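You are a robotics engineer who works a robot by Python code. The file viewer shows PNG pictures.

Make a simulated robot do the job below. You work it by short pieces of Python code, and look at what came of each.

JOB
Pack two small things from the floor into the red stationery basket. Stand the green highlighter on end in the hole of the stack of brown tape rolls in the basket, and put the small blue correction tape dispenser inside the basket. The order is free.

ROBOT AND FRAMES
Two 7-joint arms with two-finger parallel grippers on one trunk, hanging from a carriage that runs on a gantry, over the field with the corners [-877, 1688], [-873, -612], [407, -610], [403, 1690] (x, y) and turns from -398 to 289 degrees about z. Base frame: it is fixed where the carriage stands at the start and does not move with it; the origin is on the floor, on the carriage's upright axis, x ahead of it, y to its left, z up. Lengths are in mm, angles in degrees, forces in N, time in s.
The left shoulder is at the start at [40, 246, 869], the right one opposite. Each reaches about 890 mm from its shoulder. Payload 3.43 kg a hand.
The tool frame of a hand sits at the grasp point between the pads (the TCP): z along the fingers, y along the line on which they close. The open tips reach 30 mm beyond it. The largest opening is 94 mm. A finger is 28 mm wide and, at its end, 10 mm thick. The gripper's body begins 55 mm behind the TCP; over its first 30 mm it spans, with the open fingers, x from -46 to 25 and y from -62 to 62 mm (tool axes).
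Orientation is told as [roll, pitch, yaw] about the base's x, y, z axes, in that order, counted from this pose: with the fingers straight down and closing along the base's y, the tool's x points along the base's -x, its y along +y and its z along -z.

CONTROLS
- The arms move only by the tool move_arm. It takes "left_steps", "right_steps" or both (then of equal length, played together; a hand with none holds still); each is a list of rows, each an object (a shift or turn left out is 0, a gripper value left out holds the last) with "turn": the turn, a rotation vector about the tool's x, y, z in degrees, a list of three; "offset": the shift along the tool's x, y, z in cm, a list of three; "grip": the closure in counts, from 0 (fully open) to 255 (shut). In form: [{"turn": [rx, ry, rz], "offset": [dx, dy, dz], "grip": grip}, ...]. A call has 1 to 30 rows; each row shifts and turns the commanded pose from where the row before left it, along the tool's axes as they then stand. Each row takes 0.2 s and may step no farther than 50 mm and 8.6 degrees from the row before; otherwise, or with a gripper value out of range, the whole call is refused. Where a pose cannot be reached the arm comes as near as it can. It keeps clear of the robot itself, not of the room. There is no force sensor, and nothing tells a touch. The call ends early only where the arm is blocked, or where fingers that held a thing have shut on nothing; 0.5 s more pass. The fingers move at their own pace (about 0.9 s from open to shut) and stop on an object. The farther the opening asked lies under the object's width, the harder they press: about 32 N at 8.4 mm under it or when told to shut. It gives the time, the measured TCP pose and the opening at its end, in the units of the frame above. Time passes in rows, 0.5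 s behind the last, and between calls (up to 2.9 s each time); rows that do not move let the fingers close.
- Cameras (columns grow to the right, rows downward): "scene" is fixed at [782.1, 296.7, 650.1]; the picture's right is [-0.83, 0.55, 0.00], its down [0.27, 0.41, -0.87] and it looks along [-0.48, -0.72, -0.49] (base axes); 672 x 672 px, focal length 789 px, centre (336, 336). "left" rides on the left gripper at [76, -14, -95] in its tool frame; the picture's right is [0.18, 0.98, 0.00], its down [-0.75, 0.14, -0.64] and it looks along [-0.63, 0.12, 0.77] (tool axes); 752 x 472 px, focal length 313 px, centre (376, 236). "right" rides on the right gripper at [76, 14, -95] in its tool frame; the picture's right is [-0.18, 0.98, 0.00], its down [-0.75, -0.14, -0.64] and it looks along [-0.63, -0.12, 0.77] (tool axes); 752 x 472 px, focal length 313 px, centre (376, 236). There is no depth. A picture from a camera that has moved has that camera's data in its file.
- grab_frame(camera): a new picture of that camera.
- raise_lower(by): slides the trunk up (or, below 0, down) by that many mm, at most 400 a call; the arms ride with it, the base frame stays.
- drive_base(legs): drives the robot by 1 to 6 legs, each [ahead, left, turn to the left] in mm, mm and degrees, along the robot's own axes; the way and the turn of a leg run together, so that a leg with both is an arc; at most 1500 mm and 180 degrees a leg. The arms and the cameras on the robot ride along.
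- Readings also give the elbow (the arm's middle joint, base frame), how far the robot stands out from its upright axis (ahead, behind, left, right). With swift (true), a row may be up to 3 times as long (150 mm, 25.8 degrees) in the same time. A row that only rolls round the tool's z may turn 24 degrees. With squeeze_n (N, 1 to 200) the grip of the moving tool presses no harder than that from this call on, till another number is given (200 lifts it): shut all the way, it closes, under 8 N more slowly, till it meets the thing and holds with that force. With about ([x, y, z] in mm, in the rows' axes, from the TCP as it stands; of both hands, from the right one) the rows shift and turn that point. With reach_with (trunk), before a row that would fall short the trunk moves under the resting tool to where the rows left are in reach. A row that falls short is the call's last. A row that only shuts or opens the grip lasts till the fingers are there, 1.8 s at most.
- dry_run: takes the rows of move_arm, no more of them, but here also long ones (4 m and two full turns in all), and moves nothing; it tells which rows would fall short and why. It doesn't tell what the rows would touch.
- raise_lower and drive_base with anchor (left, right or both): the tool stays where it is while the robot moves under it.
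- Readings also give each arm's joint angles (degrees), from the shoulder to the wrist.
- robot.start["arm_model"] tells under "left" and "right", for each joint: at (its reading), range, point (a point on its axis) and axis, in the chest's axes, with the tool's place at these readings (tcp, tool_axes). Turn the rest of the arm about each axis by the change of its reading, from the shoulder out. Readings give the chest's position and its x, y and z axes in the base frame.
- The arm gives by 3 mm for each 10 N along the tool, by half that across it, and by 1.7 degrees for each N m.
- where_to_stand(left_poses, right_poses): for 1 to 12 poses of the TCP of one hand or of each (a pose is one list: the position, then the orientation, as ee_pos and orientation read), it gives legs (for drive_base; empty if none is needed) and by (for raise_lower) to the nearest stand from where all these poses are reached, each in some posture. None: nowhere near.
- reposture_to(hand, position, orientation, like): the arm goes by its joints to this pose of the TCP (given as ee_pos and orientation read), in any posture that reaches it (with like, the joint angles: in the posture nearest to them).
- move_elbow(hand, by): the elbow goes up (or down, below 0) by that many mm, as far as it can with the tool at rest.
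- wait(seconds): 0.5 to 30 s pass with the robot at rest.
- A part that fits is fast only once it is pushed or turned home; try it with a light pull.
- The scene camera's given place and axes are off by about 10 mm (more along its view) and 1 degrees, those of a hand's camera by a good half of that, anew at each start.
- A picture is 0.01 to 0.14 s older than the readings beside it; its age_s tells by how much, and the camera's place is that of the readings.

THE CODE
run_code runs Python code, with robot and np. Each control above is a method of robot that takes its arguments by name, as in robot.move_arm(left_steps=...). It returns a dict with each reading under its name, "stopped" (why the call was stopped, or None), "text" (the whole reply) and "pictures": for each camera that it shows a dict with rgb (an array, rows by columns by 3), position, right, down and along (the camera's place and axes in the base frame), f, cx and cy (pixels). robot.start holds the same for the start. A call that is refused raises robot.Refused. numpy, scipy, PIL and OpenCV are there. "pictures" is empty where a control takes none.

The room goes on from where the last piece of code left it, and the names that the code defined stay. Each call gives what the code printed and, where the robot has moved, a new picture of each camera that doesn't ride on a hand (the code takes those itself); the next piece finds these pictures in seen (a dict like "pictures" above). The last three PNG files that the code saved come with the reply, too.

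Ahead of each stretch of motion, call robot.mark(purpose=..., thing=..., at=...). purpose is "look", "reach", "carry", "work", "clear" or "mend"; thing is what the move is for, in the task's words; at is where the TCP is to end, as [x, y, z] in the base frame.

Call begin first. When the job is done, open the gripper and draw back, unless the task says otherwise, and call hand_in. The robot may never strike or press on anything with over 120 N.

Request:
begin()

```text
The code runs in /workdir/runs/start0.
t: 0.0
left_ee_pos: [321.3, -6.7, 285.2]
left_orientation: [0.0, -0.1, 0.0]
left_gripper_width: 94.0
left_joint angles: [-1.7, 1.3, -42.4, 88.6, 3.1, -86.5, 39.2]
left_elbow: [50.7, 231.5, 530.9]
right_ee_pos: [315.1, -426.0, 280.7]
right_orientation: [0.0, 0.0, 0.0]
right_gripper_width: 94.3
right_joint angles: [-6.7, 47.1, -12.6, 88.3, -66.9, -41.9, 81.7]
right_elbow: [41.5, -490.0, 630.8]
trunk travel left (down, up): [-22.0, 759.0]
robot x, y, heading: [-2.2, -0.1, 0.1]
stands out: [375.0, 94.0, 318.0, 565.0]
chest position: [-0.7, -0.8, 868.3]
chest axes: [[1.0, 0.0, 0.0], [0.0, 1.0, 0.0], [0.0, 0.0, 1.0]]
at 0 s; pictures: scene
```

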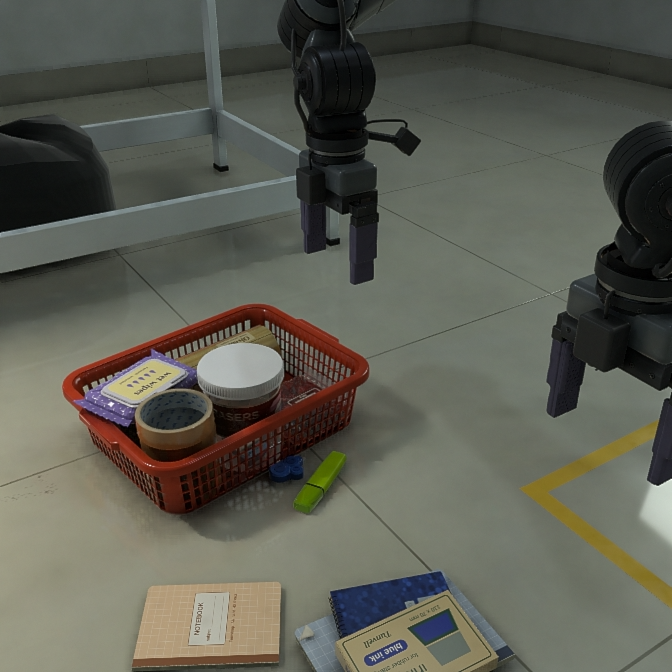

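```python
from PIL import Image
import cv2, json
print(robot.start.keys())
print(robot.start['arm_model'])
S0=robot.start['pictures']['scene']
print({k:v for k,v in S0.items() if k!='rgb'})
def save(p,name,box=None,s=1):
    im=Image.fromarray(np.asarray(p['rgb']).astype(np.uint8))
    if box: im=im.crop(box)
    im=im.resize((int(im.width*s),int(im.height*s)),Image.LANCZOS)
    im.save(name)
R0=robot.grab_frame(camera='right'); print(R0['text'])
R0=R0['pictures']['right']
L0=robot.grab_frame(camera='left')['pictures']['left']
save(S0,'s.png',(40,280,400,540),3)
save(R0,'r.png',None,1.6); save(L0,'l.png',None,1.6)
```

```text
dict_keys(['stopped', 'text', 't', 'left_ee_pos', 'left_orientation', 'left_gripper_width', 'left_joint angles', 'left_elbow', 'right_ee_pos', 'right_orientation', 'right_gripper_width', 'right_joint angles', 'right_elbow', 'trunk travel left (down, up)', 'robot x, y, heading', 'stands out', 'chest position', 'chest axes', 'pictures', 'arm_model'])
{'left': {'at': [-1.7, 1.29, -42.35, 88.62, 3.12, -86.51, 39.25], 'range': [[-66.0, 170.0], [-23.0, 147.0], [-147.0, 147.0], [2.0, 144.0], [-84.0, 84.0], [-115.0, 115.0], [-172.0, 172.0]], 'point': [[40.0, 173.2, 0.0], [40.0, 246.2, 0.0], [37.0, 248.5, -101.5], [53.0, 232.8, -339.7], [260.2, 43.6, -388.2], [320.7, -5.8, -393.0], [320.6, -5.8, -448.0]], 'axis': [[0.0, -1.0, 0.0], [0.9996, 0.0, -0.0297], [0.0297, -0.0226, 0.9993], [-0.6739, -0.7388, 0.0033], [0.0474, -0.0387, 0.9981], [-0.6327, -0.7744, 0.0], [0.0002, -0.0002, 1.0]], 'slides': [False, False, False, False, False, False, False], 'tcp': [320.6, -5.8, -583.0], 'tool_axes': [[-1.0, 0.0001, 0.0002], [0.0001, 1.0, 0.0002], [-0.0002, 0.0002, -1.0]]}, 'right': {'at': [-6.69, 47.11, -12.57, 88.31, -66.93, -41.91, 81.74], 'range': [[-66.0, 170.0], [-23.0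, 147.0], [-147.0, 147.0], [2.0, 144.0], [-84.0, 84.0], [-115.0, 115.0], [-172.0, 172.0]], 'point': [[40.0, -173.2, 0.0], [40.0, -246.2, 0.0], [31.9, -320.6, -68.7], [42.9, -489.8, -237.5], [307.8, -477.0, -341.0], [315.3, -425.3, -399.2], [315.3, -425.4, -454.2]], 'axis': [[0.0, -1.0, 0.0], [-0.9932, 0.0, 0.1166], [-0.0793, -0.7326, -0.676], [0.2995, -0.6643, 0.6848], [-0.1073, -0.7367, -0.6677], [0.9896, -0.1439, -0.0003], [-0.0003, -0.0003, -1.0]], 'slides': [False, False, False, False, False, False, False], 'tcp': [315.3, -425.4, -589.2], 'tool_axes': [[-1.0, 0.0003, 0.0003], [0.0003, 1.0, -0.0003], [-0.0003, -0.0003, -1.0]]}}
{'position': array([782.1, 296.7, 650.1]), 'right': array([-0.8326,  0.5539,  0.    ]), 'down': array([ 0.2727,  0.4098, -0.8704]), 'along': array([-0.4821, -0.7247, -0.4923]), 'f': 789.2, 'cx': 336.0, 'cy': 336.0, 'age_s': 0.036}
taken
at 0 s; pictures: s.png, r.png, l.png
```

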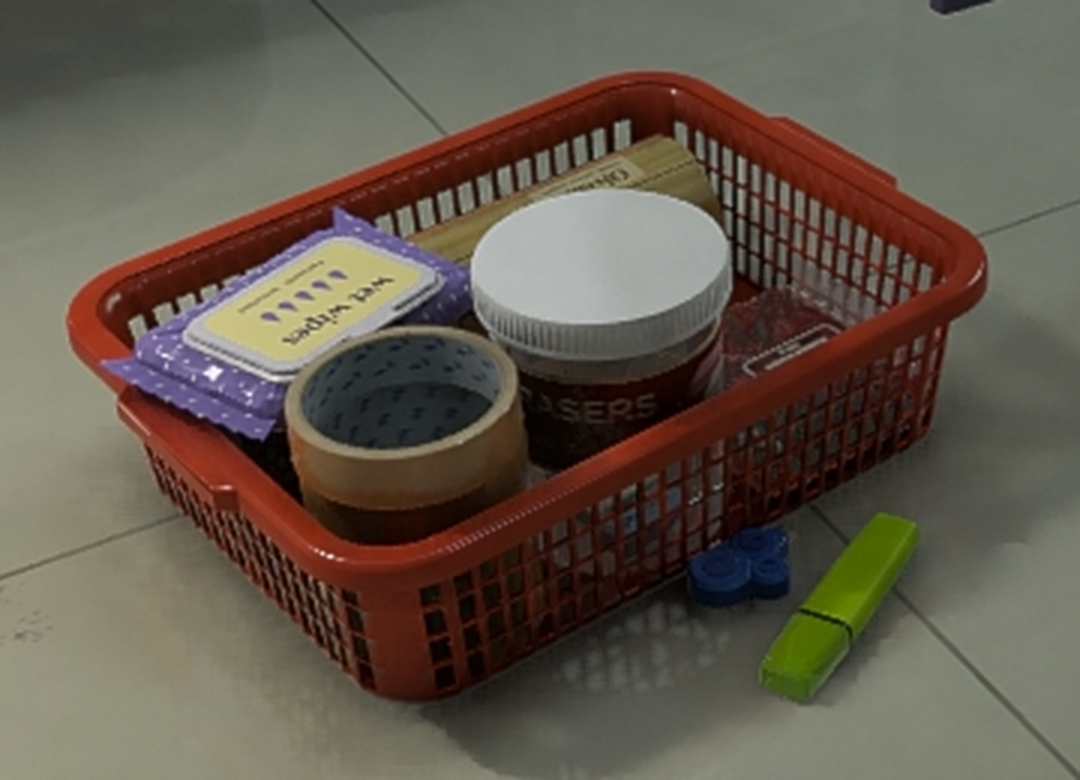

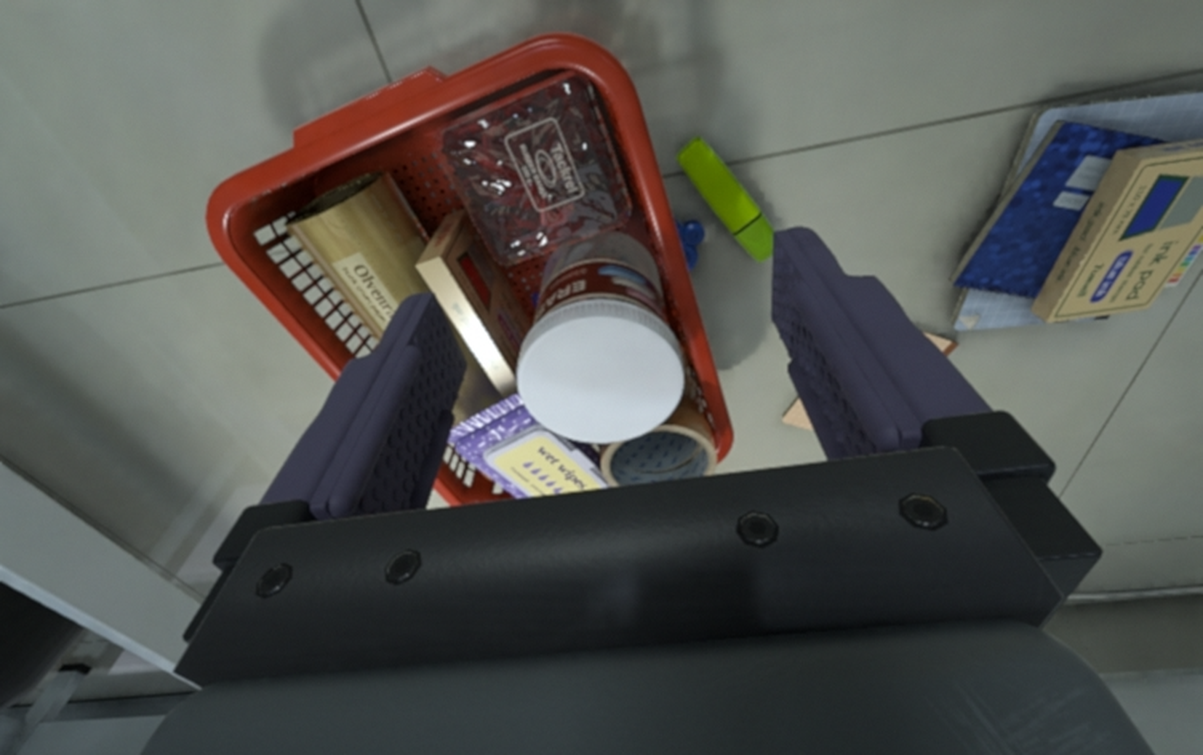

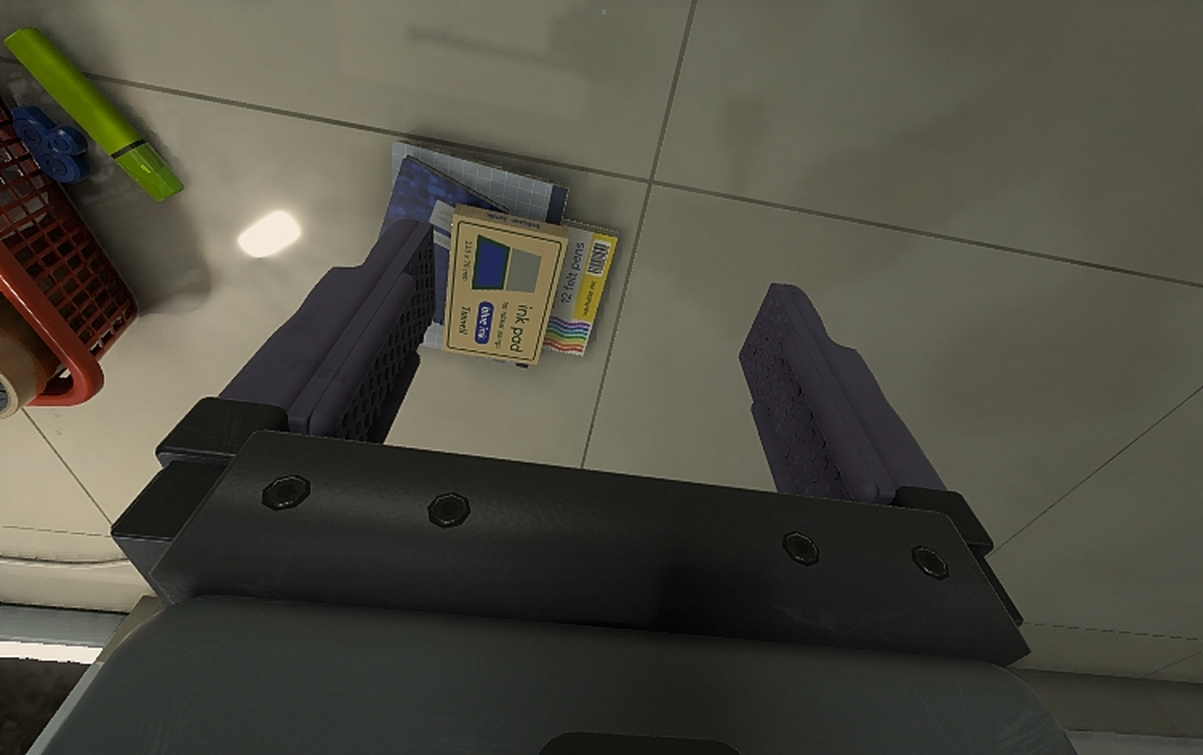

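```python
def ray(p,u,v):
    d=np.array(p['along'])+np.array(p['right'])*(u-p['cx'])/p['f']+np.array(p['down'])*(v-p['cy'])/p['f']
    return np.array(p['position'],float),d/np.linalg.norm(d)
def onz(p,u,v,z=0):
    o,d=ray(p,u,v); return o+d*(z-o[2])/d[2]
def proj(p,X):
    d=np.array(X,float)-np.array(p['position'])
    z=d@np.array(p['along'])
    return np.stack([p['cx']+p['f']*(d@np.array(p['right']))/z,p['cy']+p['f']*(d@np.array(p['down']))/z],-1)
def tri(*obs):
    A=np.zeros((3,3));b=np.zeros(3);rs=[]
    for p,u,v in obs:
        o,d=ray(p,u,v);M=np.eye(3)-np.outer(d,d);A+=M;b+=M@o;rs.append((o,M))
    X=np.linalg.solve(A,b)
    return X.round(1),[round(float(np.linalg.norm(M@(X-o))),1) for o,M in rs]
from PIL import ImageDraw
def zoom(p,name,box,s,step=10,gamma=1.0,pts=None):
    a=np.asarray(p['rgb']).astype(float)
    a=(255*(a/255)**gamma).astype(np.uint8)
    im=Image.fromarray(a).crop(box); im=im.resize((int(im.width*s),int(im.height*s)),Image.BICUBIC)
    d=ImageDraw.Draw(im)
    for u in range((box[0]//step+1)*step,box[2],step):
        x=(u-box[0])*s; d.line([(x,0),(x,8)],fill='yellow'); d.text((x+2,8),str(u),fill='yellow')
    for v in range((box[1]//step+1)*step,box[3],step):
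        y=(v-box[1])*s; d.line([(0,y),(8,y)],fill='yellow'); d.text((10,y-4),str(v),fill='yellow')
    if pts is not None:
        for q in pts:
            u,v=proj(p,q); x=(u-box[0])*s;y=(v-box[1])*s
            d.ellipse([x-2,y-2,x+2,y+2],fill='cyan')
    im.save(name)
for p in (R0,L0): print({k:v for k,v in p.items() if k!='rgb'})
zoom(S0,'s.png',(255,435,365,525),10,gamma=0.7)
zoom(R0,'r.png',(400,70,510,180),9,gamma=0.7)
zoom(L0,'l.png',(0,10,130,140),8,gamma=0.7)
```

```text
{'position': array([ 238.7, -412.1,  375.2]), 'right': array([1.826e-01, 9.831e-01, 7.000e-04]), 'down': array([ 0.7532, -0.1403,  0.6428]), 'along': array([ 0.6321, -0.1168, -0.7661]), 'f': 312.8, 'cx': 376.0, 'cy': 236.0, 'age_s': 0.051}
{'position': array([244.7, -20.2, 379.8]), 'right': array([-1.838e-01,  9.829e-01,  1.000e-04]), 'down': array([0.7537, 0.1409, 0.642 ]), 'along': array([ 0.631 ,  0.1181, -0.7667]), 'f': 312.8, 'cx': 376.0, 'cy': 236.0, 'age_s': 0.044}
at 0 s; pictures: s.png, r.png, l.png
```

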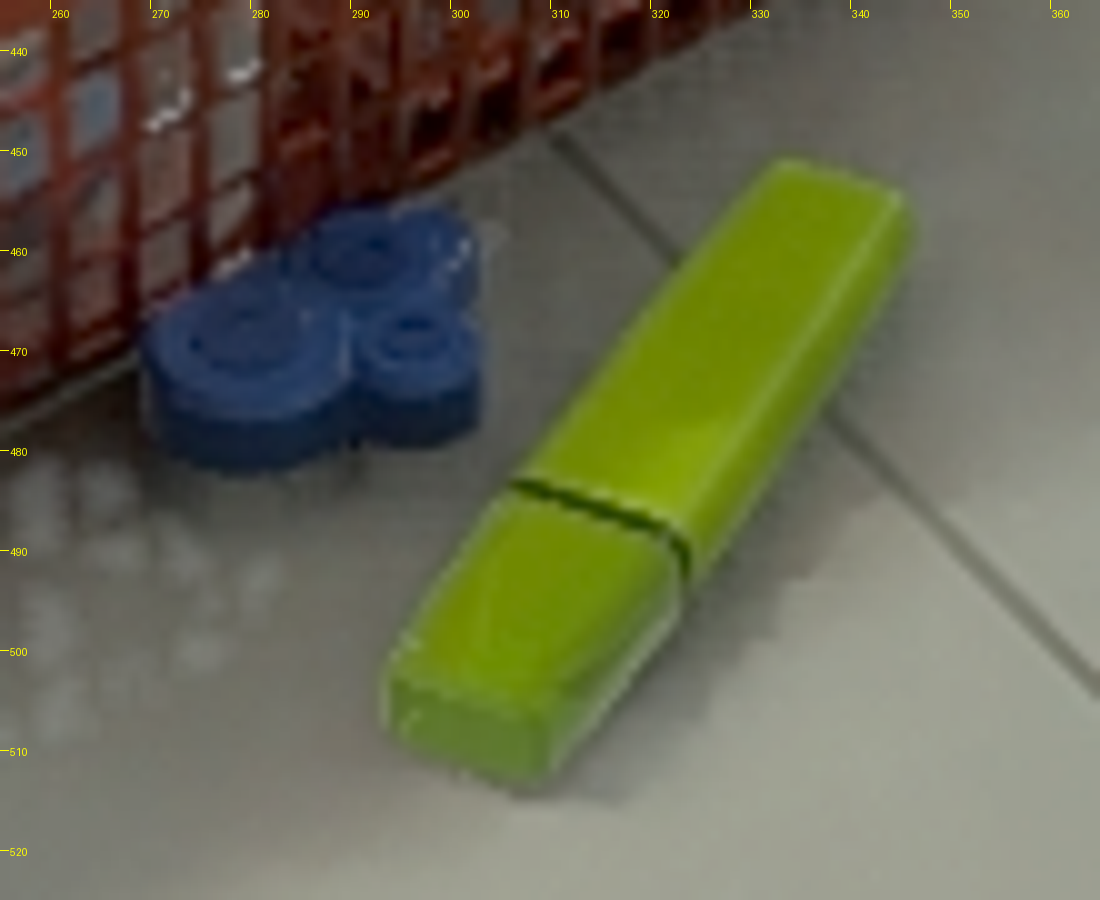

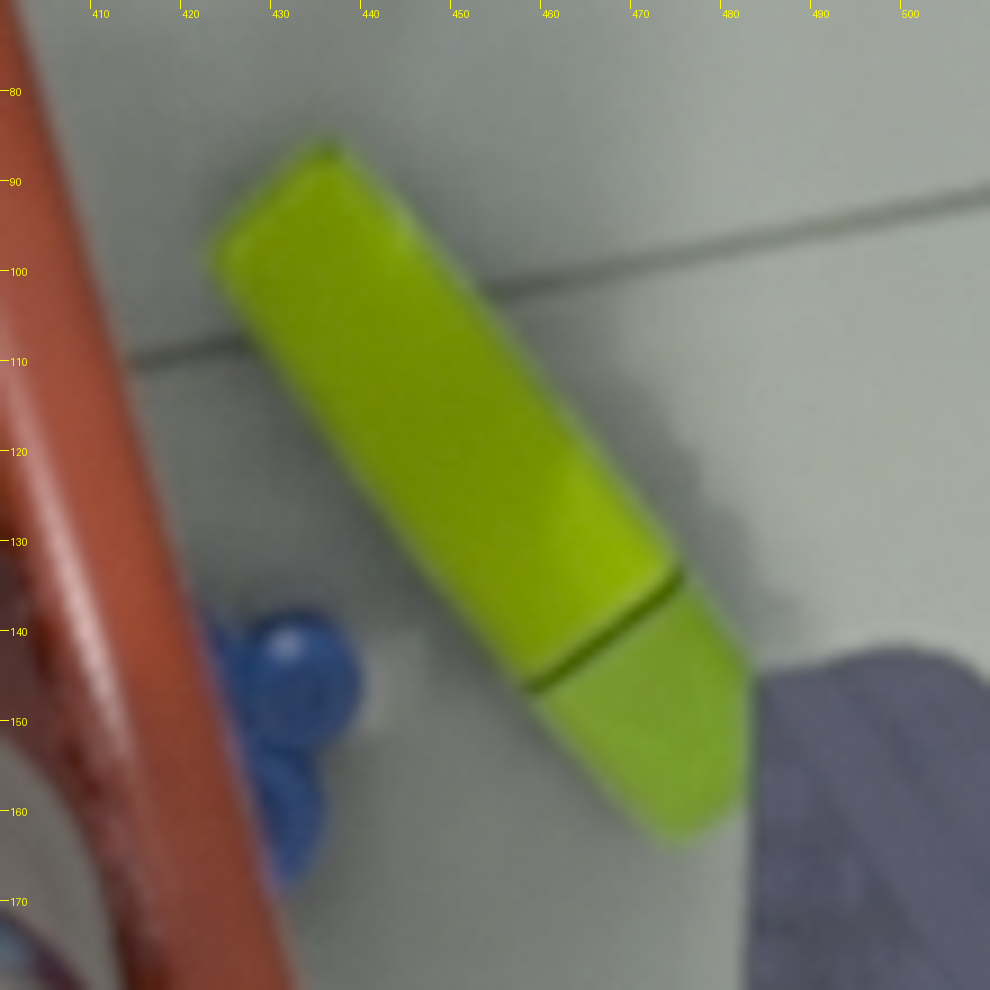

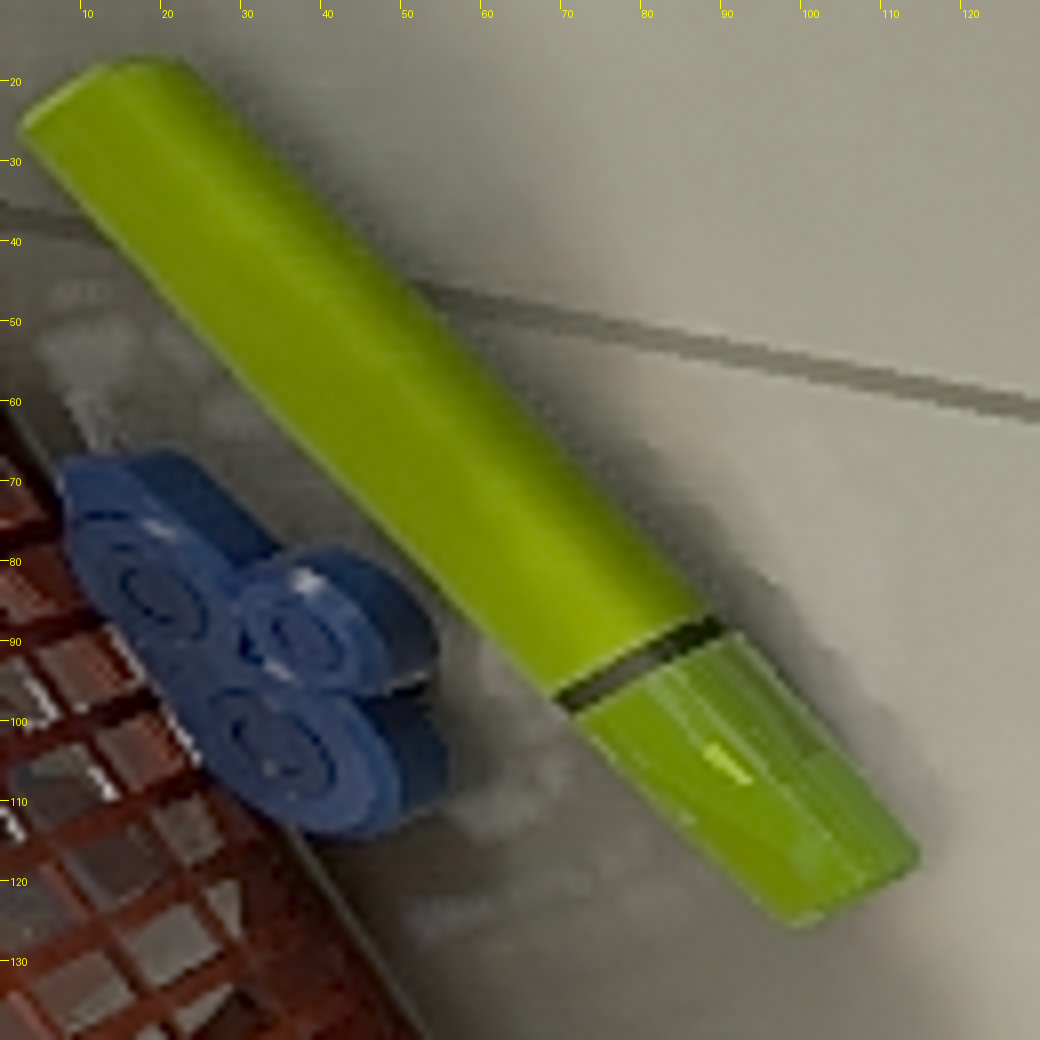

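```python
F={
'band_top':[(S0,314,485.3),(R0,467.5,140.2),(L0,75.5,94)],
'tail_top':[(S0,339,452.5),(R0,429.8,92.2),(L0,8,22)],
'small_reel':[(S0,295.8,468.7),(R0,433,145.5),(L0,38,90)],
'big_reel':[(S0,279.3,468.7),(L0,35,103)],
'mid_reel':[(S0,290.8,460.7),(L0,20.3,85)],
'cap_top':[(S0,301.5,504),(L0,103,123.5)],
'lid_c':[(S0,40+600/3,280+259/3),(R0,601/1.6,379/1.6)],
}
for k,o in F.items():
    print(k,tri(*o),[onz(p,u,v,15).round(1) for p,u,v in o])
def topdown(p,z,x0,x1,y0,y1,s):
    # image: up = +x, left = +y
    xs=np.arange(x1,x0,-1/s); ys=np.arange(y1,y0,-1/s)
    X,Y=np.meshgrid(xs,ys,indexing='ij')
    uv=proj(p,np.stack([X,Y,np.full_like(X,z)],-1))
    a=cv2.remap(np.asarray(p['rgb']).astype(np.uint8),(uv[...,0]-.5).astype(np.float32),(uv[...,1]-.5).astype(np.float32),cv2.INTER_CUBIC)
    a=(255*(a/255)**0.75).astype(np.uint8)
    im=Image.fromarray(a);d=ImageDraw.Draw(im)
    st=50 if s<4 else 20
    for x in range(int(np.ceil(x0/st))*st,int(x1),st):
        d.text((2,(x1-x)*s),str(x),fill='yellow')
        for y in range(int(np.ceil(y0/st))*st,int(y1),st):
            cx,cy=(y1-y)*s,(x1-x)*s
            d.line([(cx-3,cy),(cx+3,cy)],fill='cyan');d.line([(cx,cy-3),(cx,cy+3)],fill='cyan')
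    for y in range(int(np.ceil(y0/st))*st,int(y1),st): d.text(((y1-y)*s,2),str(y),fill='yellow')
    return im
topdown(S0,105,200,700,-700,-200,2).save('s.png')
topdown(R0,105,200,700,-700,-200,2).save('r.png')
topdown(S0,0,100,800,-700,200,1.2).save('l.png')
```

```text
band_top (array([ 401.3, -329.2,   24.2]), [6.4, 5.9, 7.8]) [array([ 388.4, -343.9,   15. ]), array([ 408.9, -332.1,   15. ]), array([ 405.1, -327. ,   15. ])]
tail_top (array([ 341.3, -367.5,   22.1]), [7.6, 6.4, 8.5]) [array([ 326.8, -380.7,   15. ]), array([ 346.4, -372.5,   15. ]), array([ 345. , -363.4,   15. ])]
small_reel (array([ 403. , -368.9,   22.9]), [6.8, 5.3, 8.7]) [array([ 390.5, -383.5,   15. ]), array([ 408. , -373.2,   15. ]), array([ 408.1, -365.6,   15. ])]
big_reel (array([ 419. , -369.2,   30.4]), [6.1, 6.1]) [array([ 407.8, -395. ,   15. ]), array([ 423.9, -375.7,   15. ])]
mid_reel (array([ 400.6, -372.8,   32.5]), [5.9, 5.9]) [array([ 387.5, -400.8,   15. ]), array([ 406. , -381.9,   15. ])]
cap_top (array([ 428.8, -302.2,   30.7]), [4.3, 4.3]) [array([ 418.8, -323.5,   15. ]), array([ 435. , -309.2,   15. ])]
lid_c (array([ 427.7, -447.1,  146.8]), [0.5, 0.5]) [array([ 334.7, -641.1,   15. ]), array([ 537.5, -467.9,   15. ])]
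at 0 s; pictures: s.png, r.png, l.png
```

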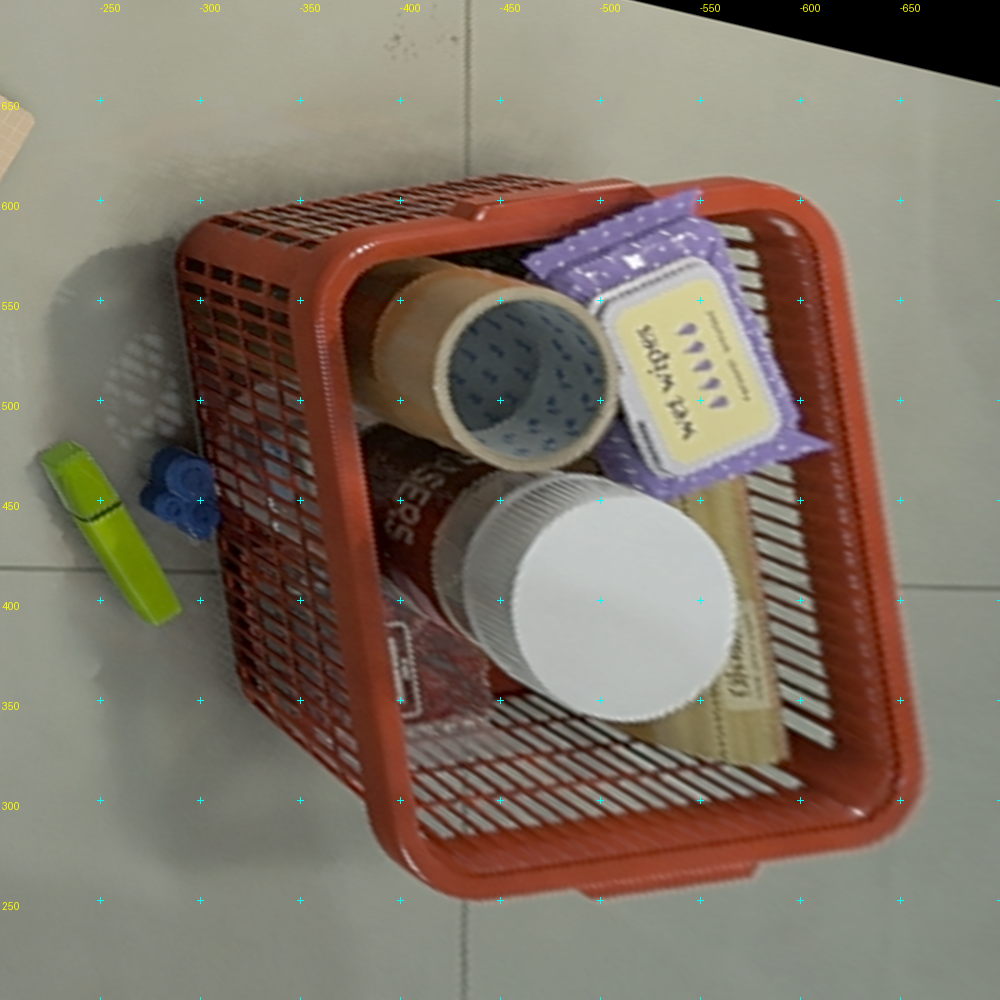

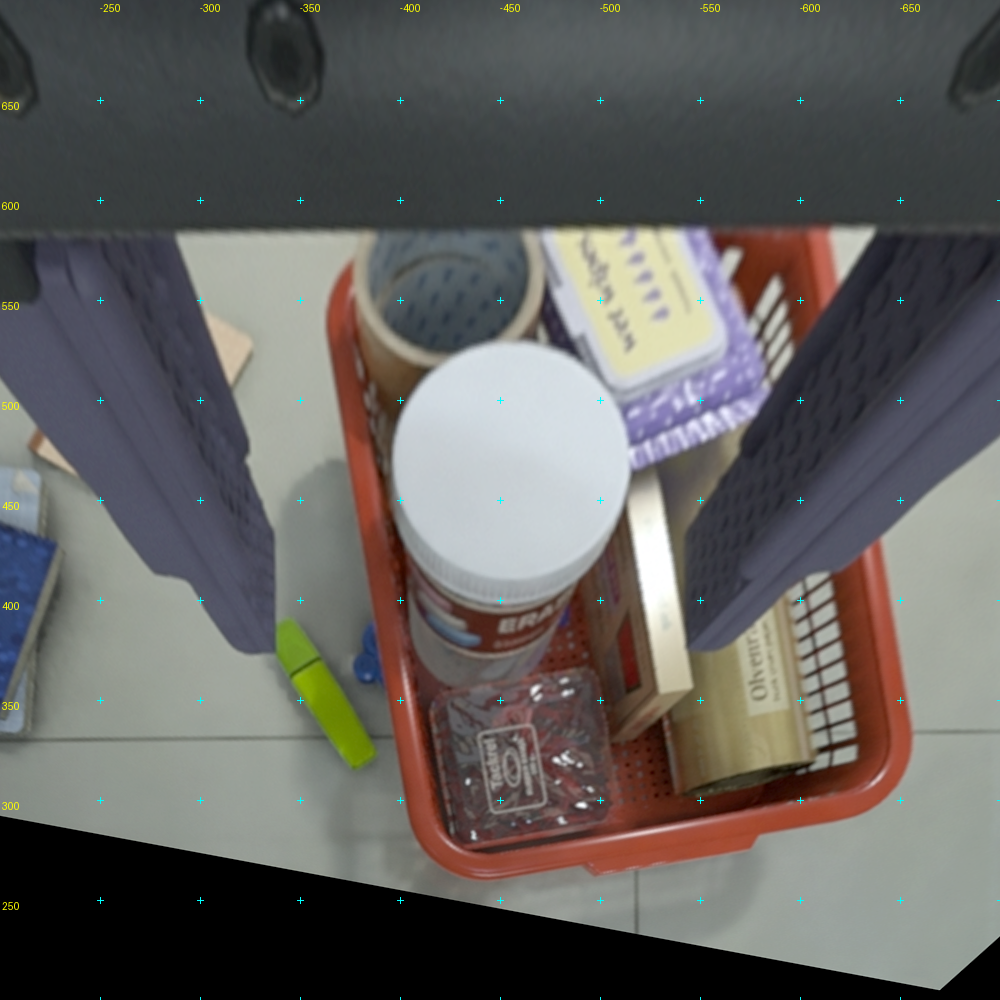

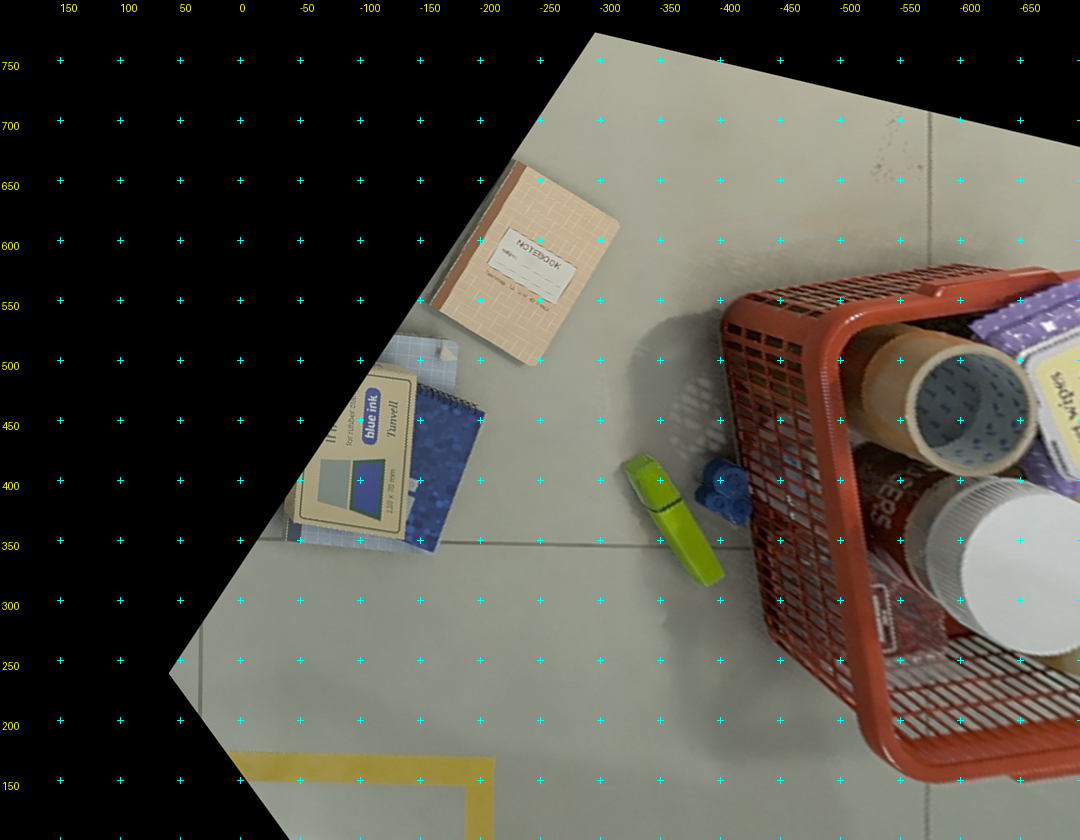

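```python
from scipy.spatial.transform import Rotation as Rot
RD=np.diag([-1.,1,-1])
def o2R(o): return Rot.from_euler('xyz',o,degrees=True).as_matrix()@RD
def R2o(R): return Rot.from_matrix(R@RD).as_euler('xyz',degrees=True)
st=robot.start
def tipsof(r,h):
    P=np.array(r[h+'_ee_pos']);R=o2R(r[h+'_orientation']);w=r[h+'_gripper_width']/2
    return [P+R@np.array([x,sy*y,30]) for x in(-14,14) for sy in(-1,1) for y in (w,w+10)]
zoom(S0,'s.png',(280,110,430,300),5.5,gamma=0.6,pts=tipsof(st,'right'))
zoom(S0,'l.png',(530,270,672,500),4.5,gamma=0.6,pts=tipsof(st,'left'))
zoom(S0,'r.png',(120,375,290,520),7,gamma=0.6)
```

```text
at 0 s; pictures: s.png, l.png, r.png
```

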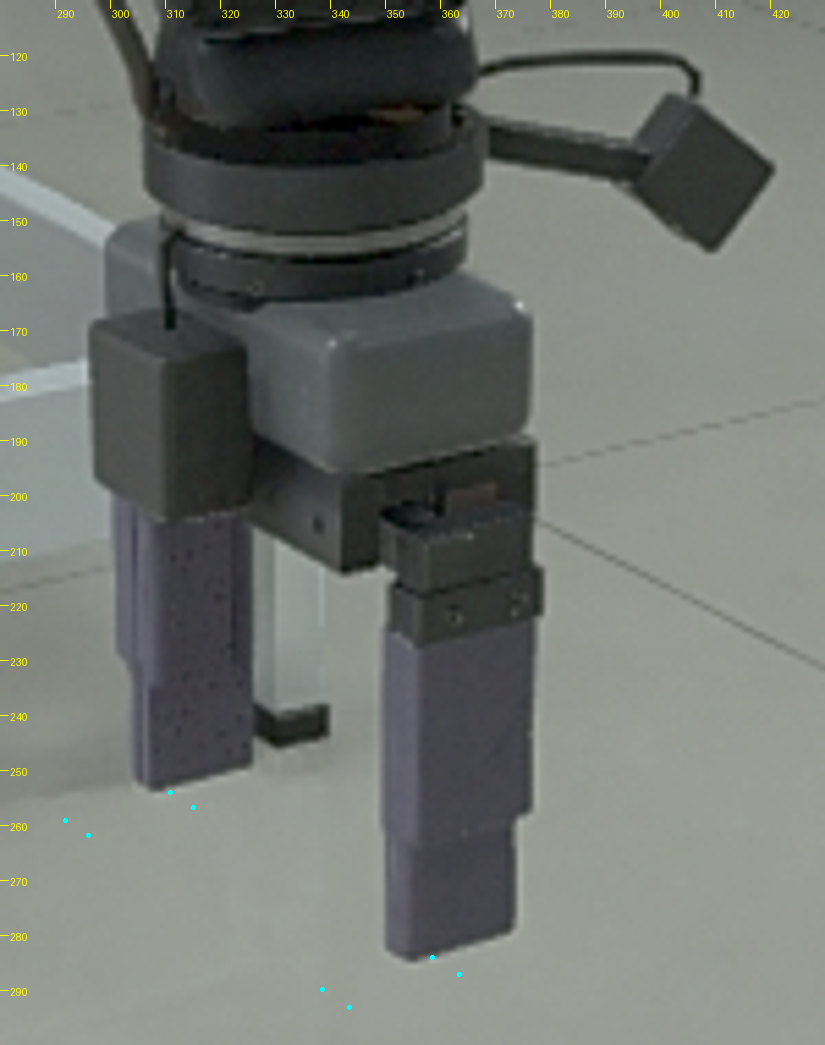

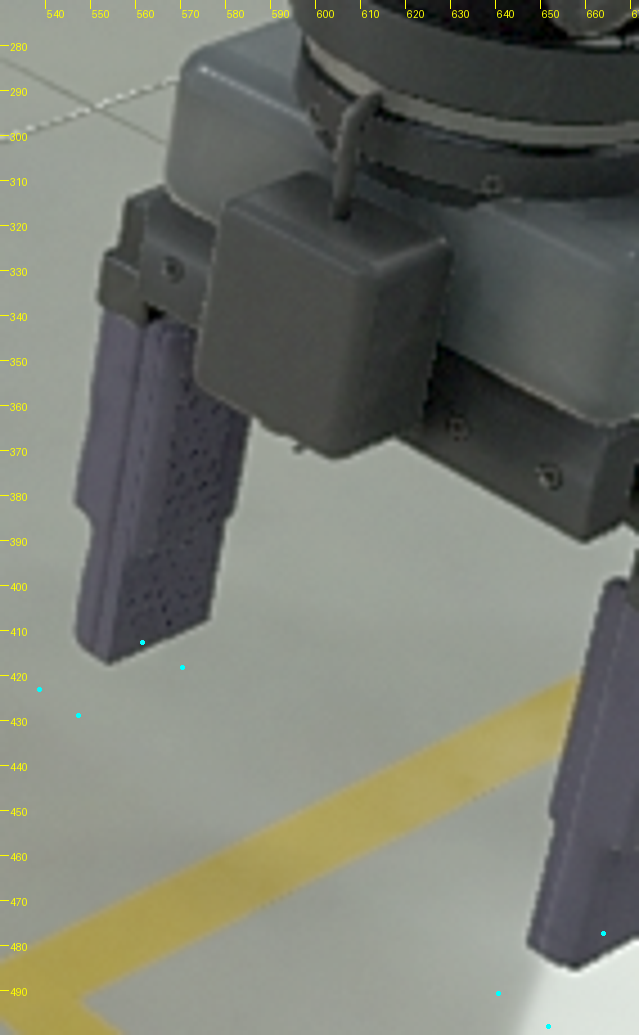

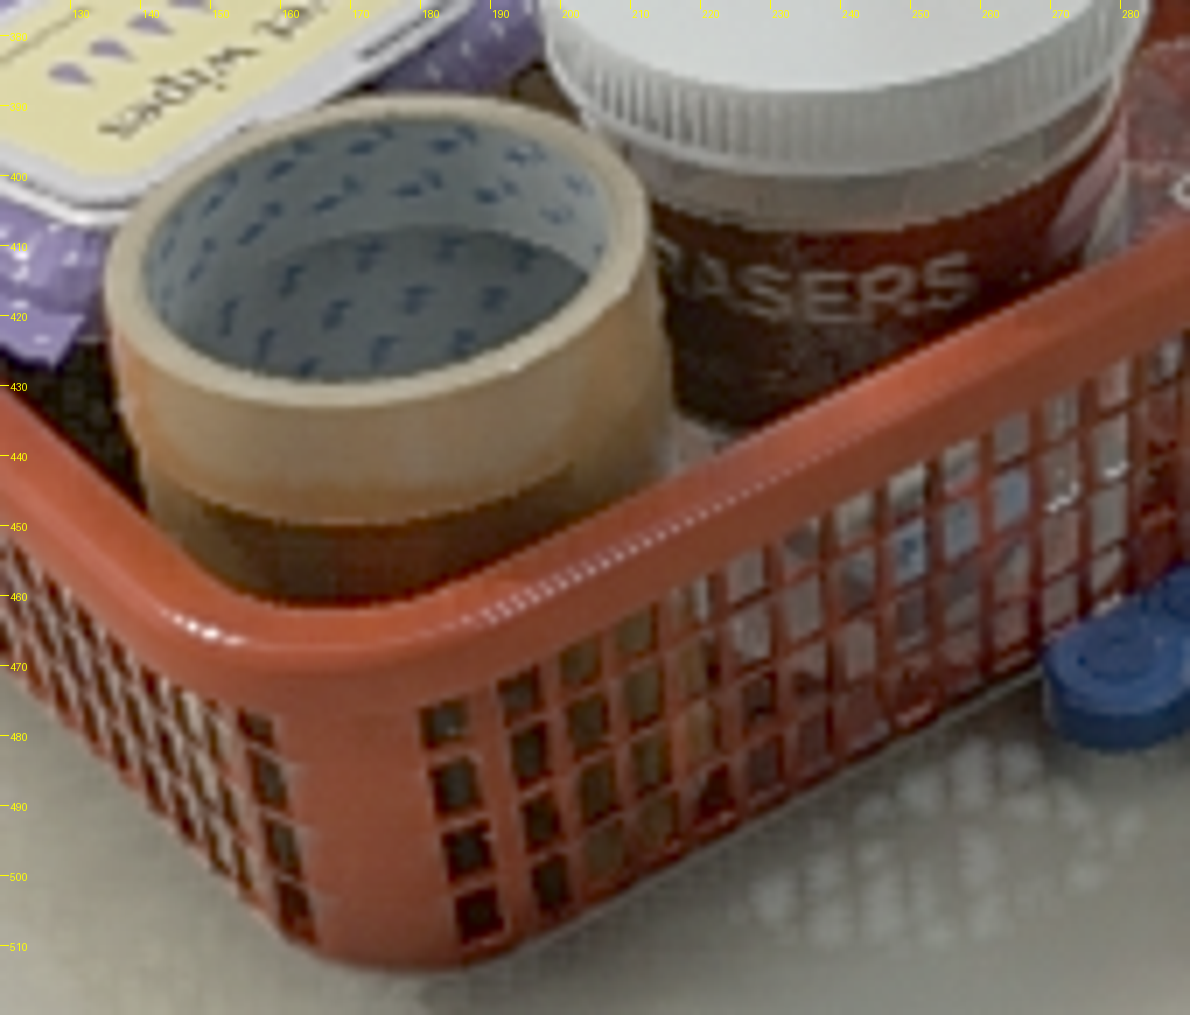

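```python
zoom(S0,'s.png',(280,560,530,672),5,gamma=0.7)
zoom(R0,'r.png',(470,20,752,290),4.2,gamma=0.7,pts=tipsof(st,'right'))
zoom(L0,'l.png',(220,70,530,260),4.2,gamma=0.6,pts=tipsof(st,'left'))
```

```text
at 0 s; pictures: s.png, r.png, l.png
```

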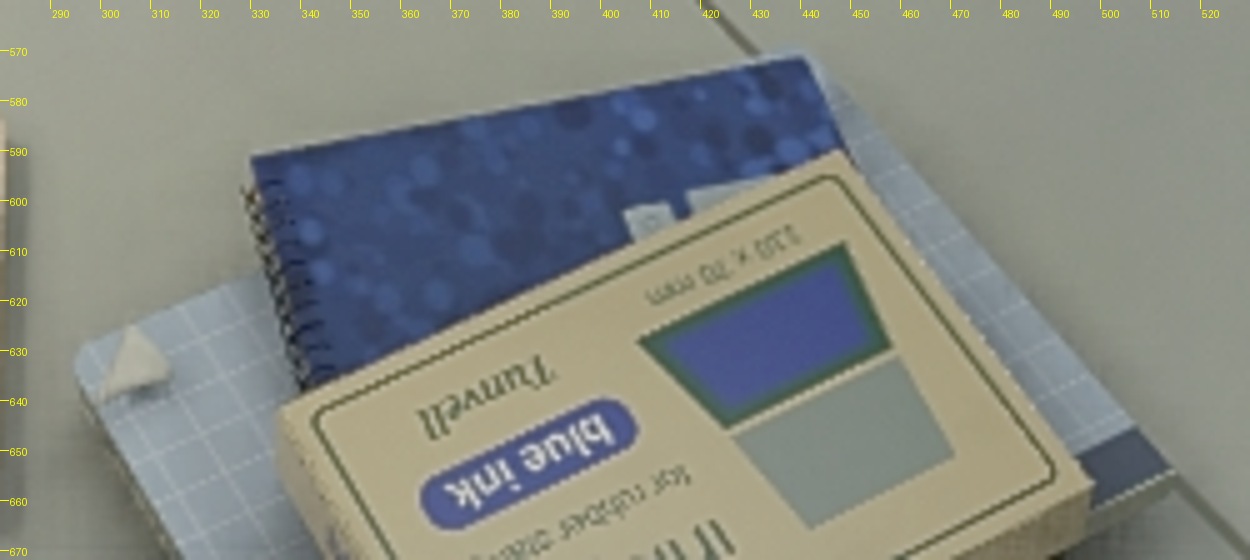

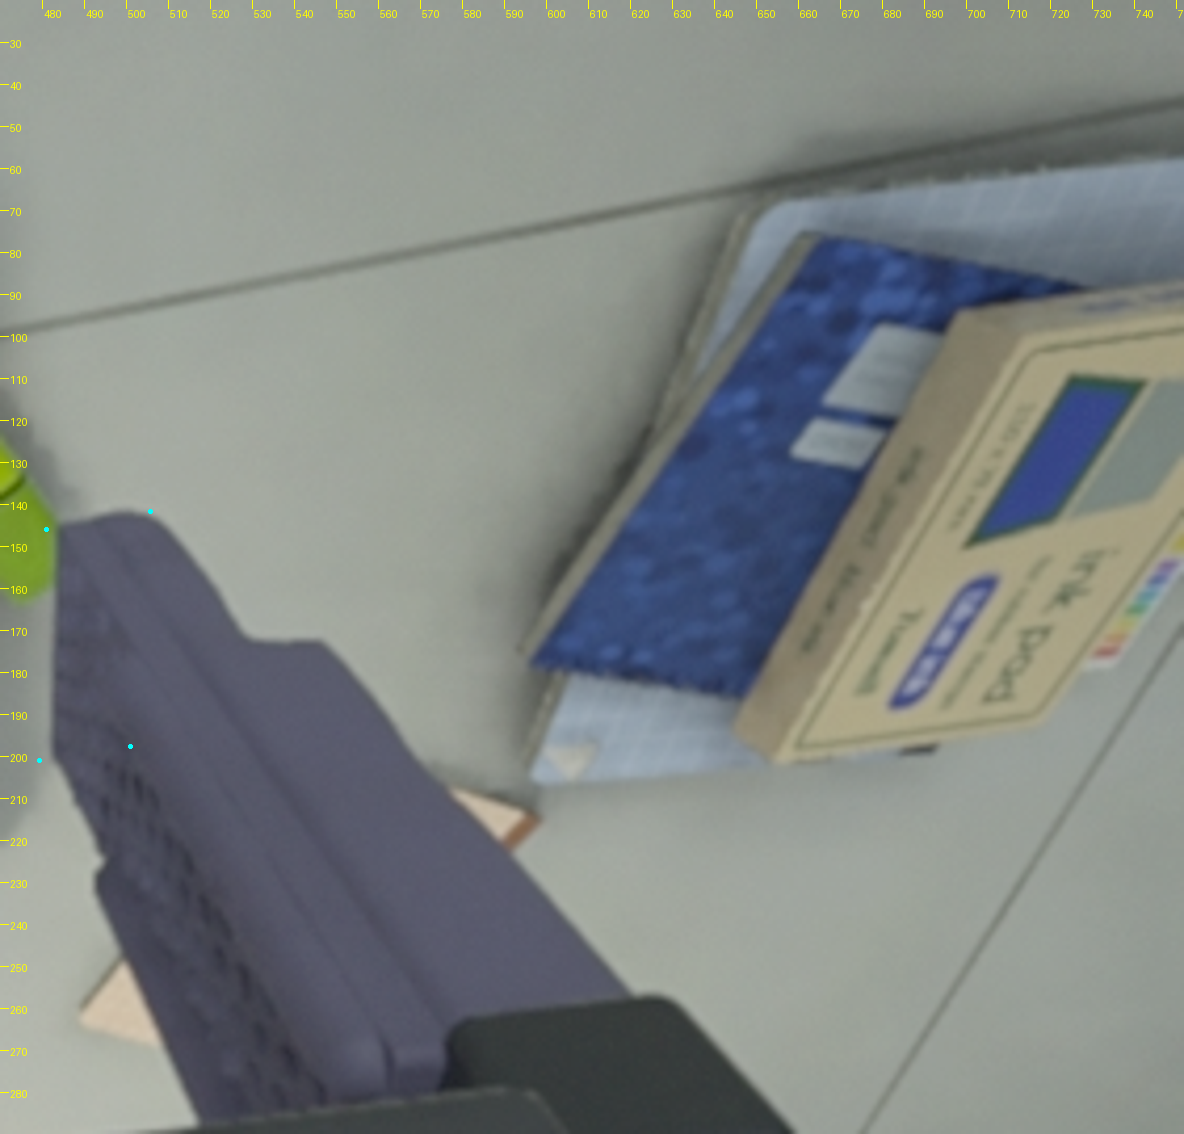

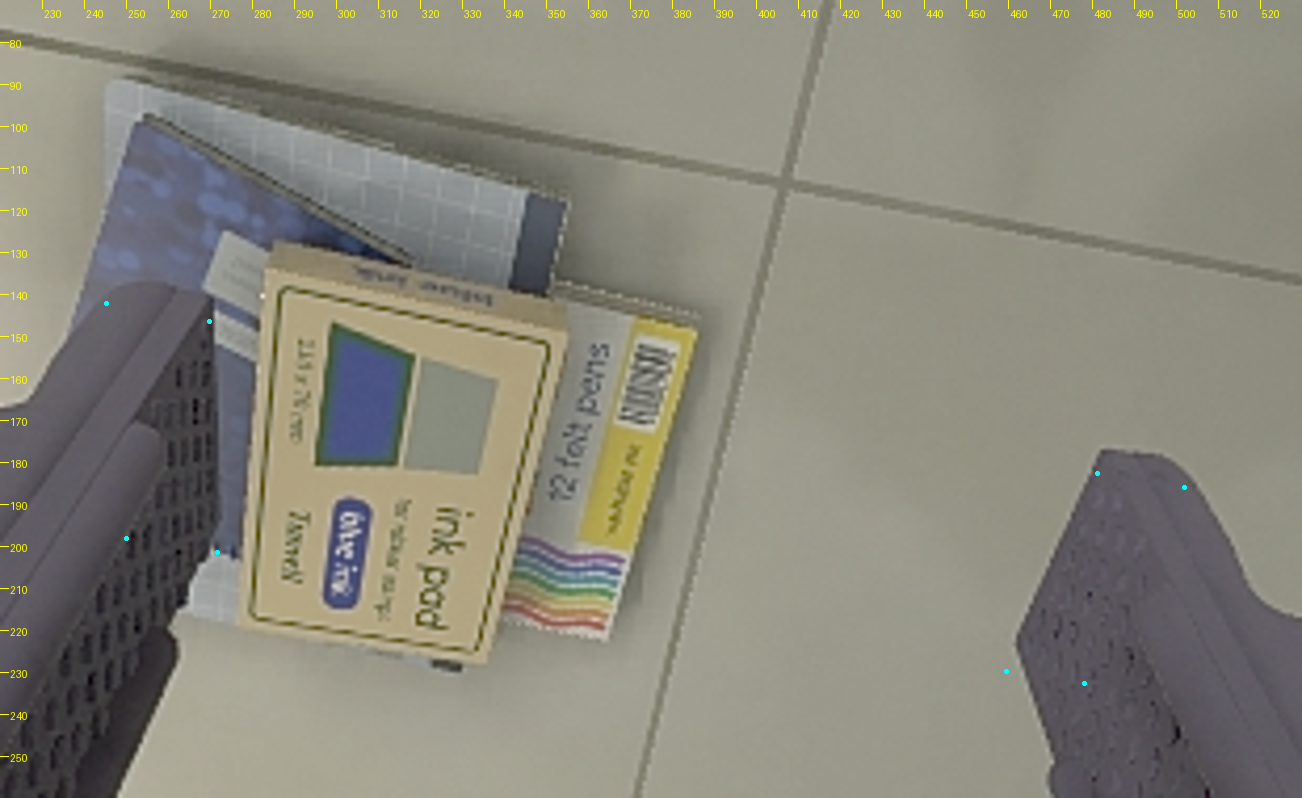

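```python
zoom(R0,'s.png',(120,10,470,330),3.6,gamma=0.7,pts=tipsof(st,'right'))
zoom(R0,'r.png',(130,260,700,400),2.5,step=20,gamma=0.5)
zoom(L0,'l.png',(60,240,630,380),2.5,step=20,gamma=0.5)
```

```text
at 0 s; pictures: s.png, r.png, l.png
```

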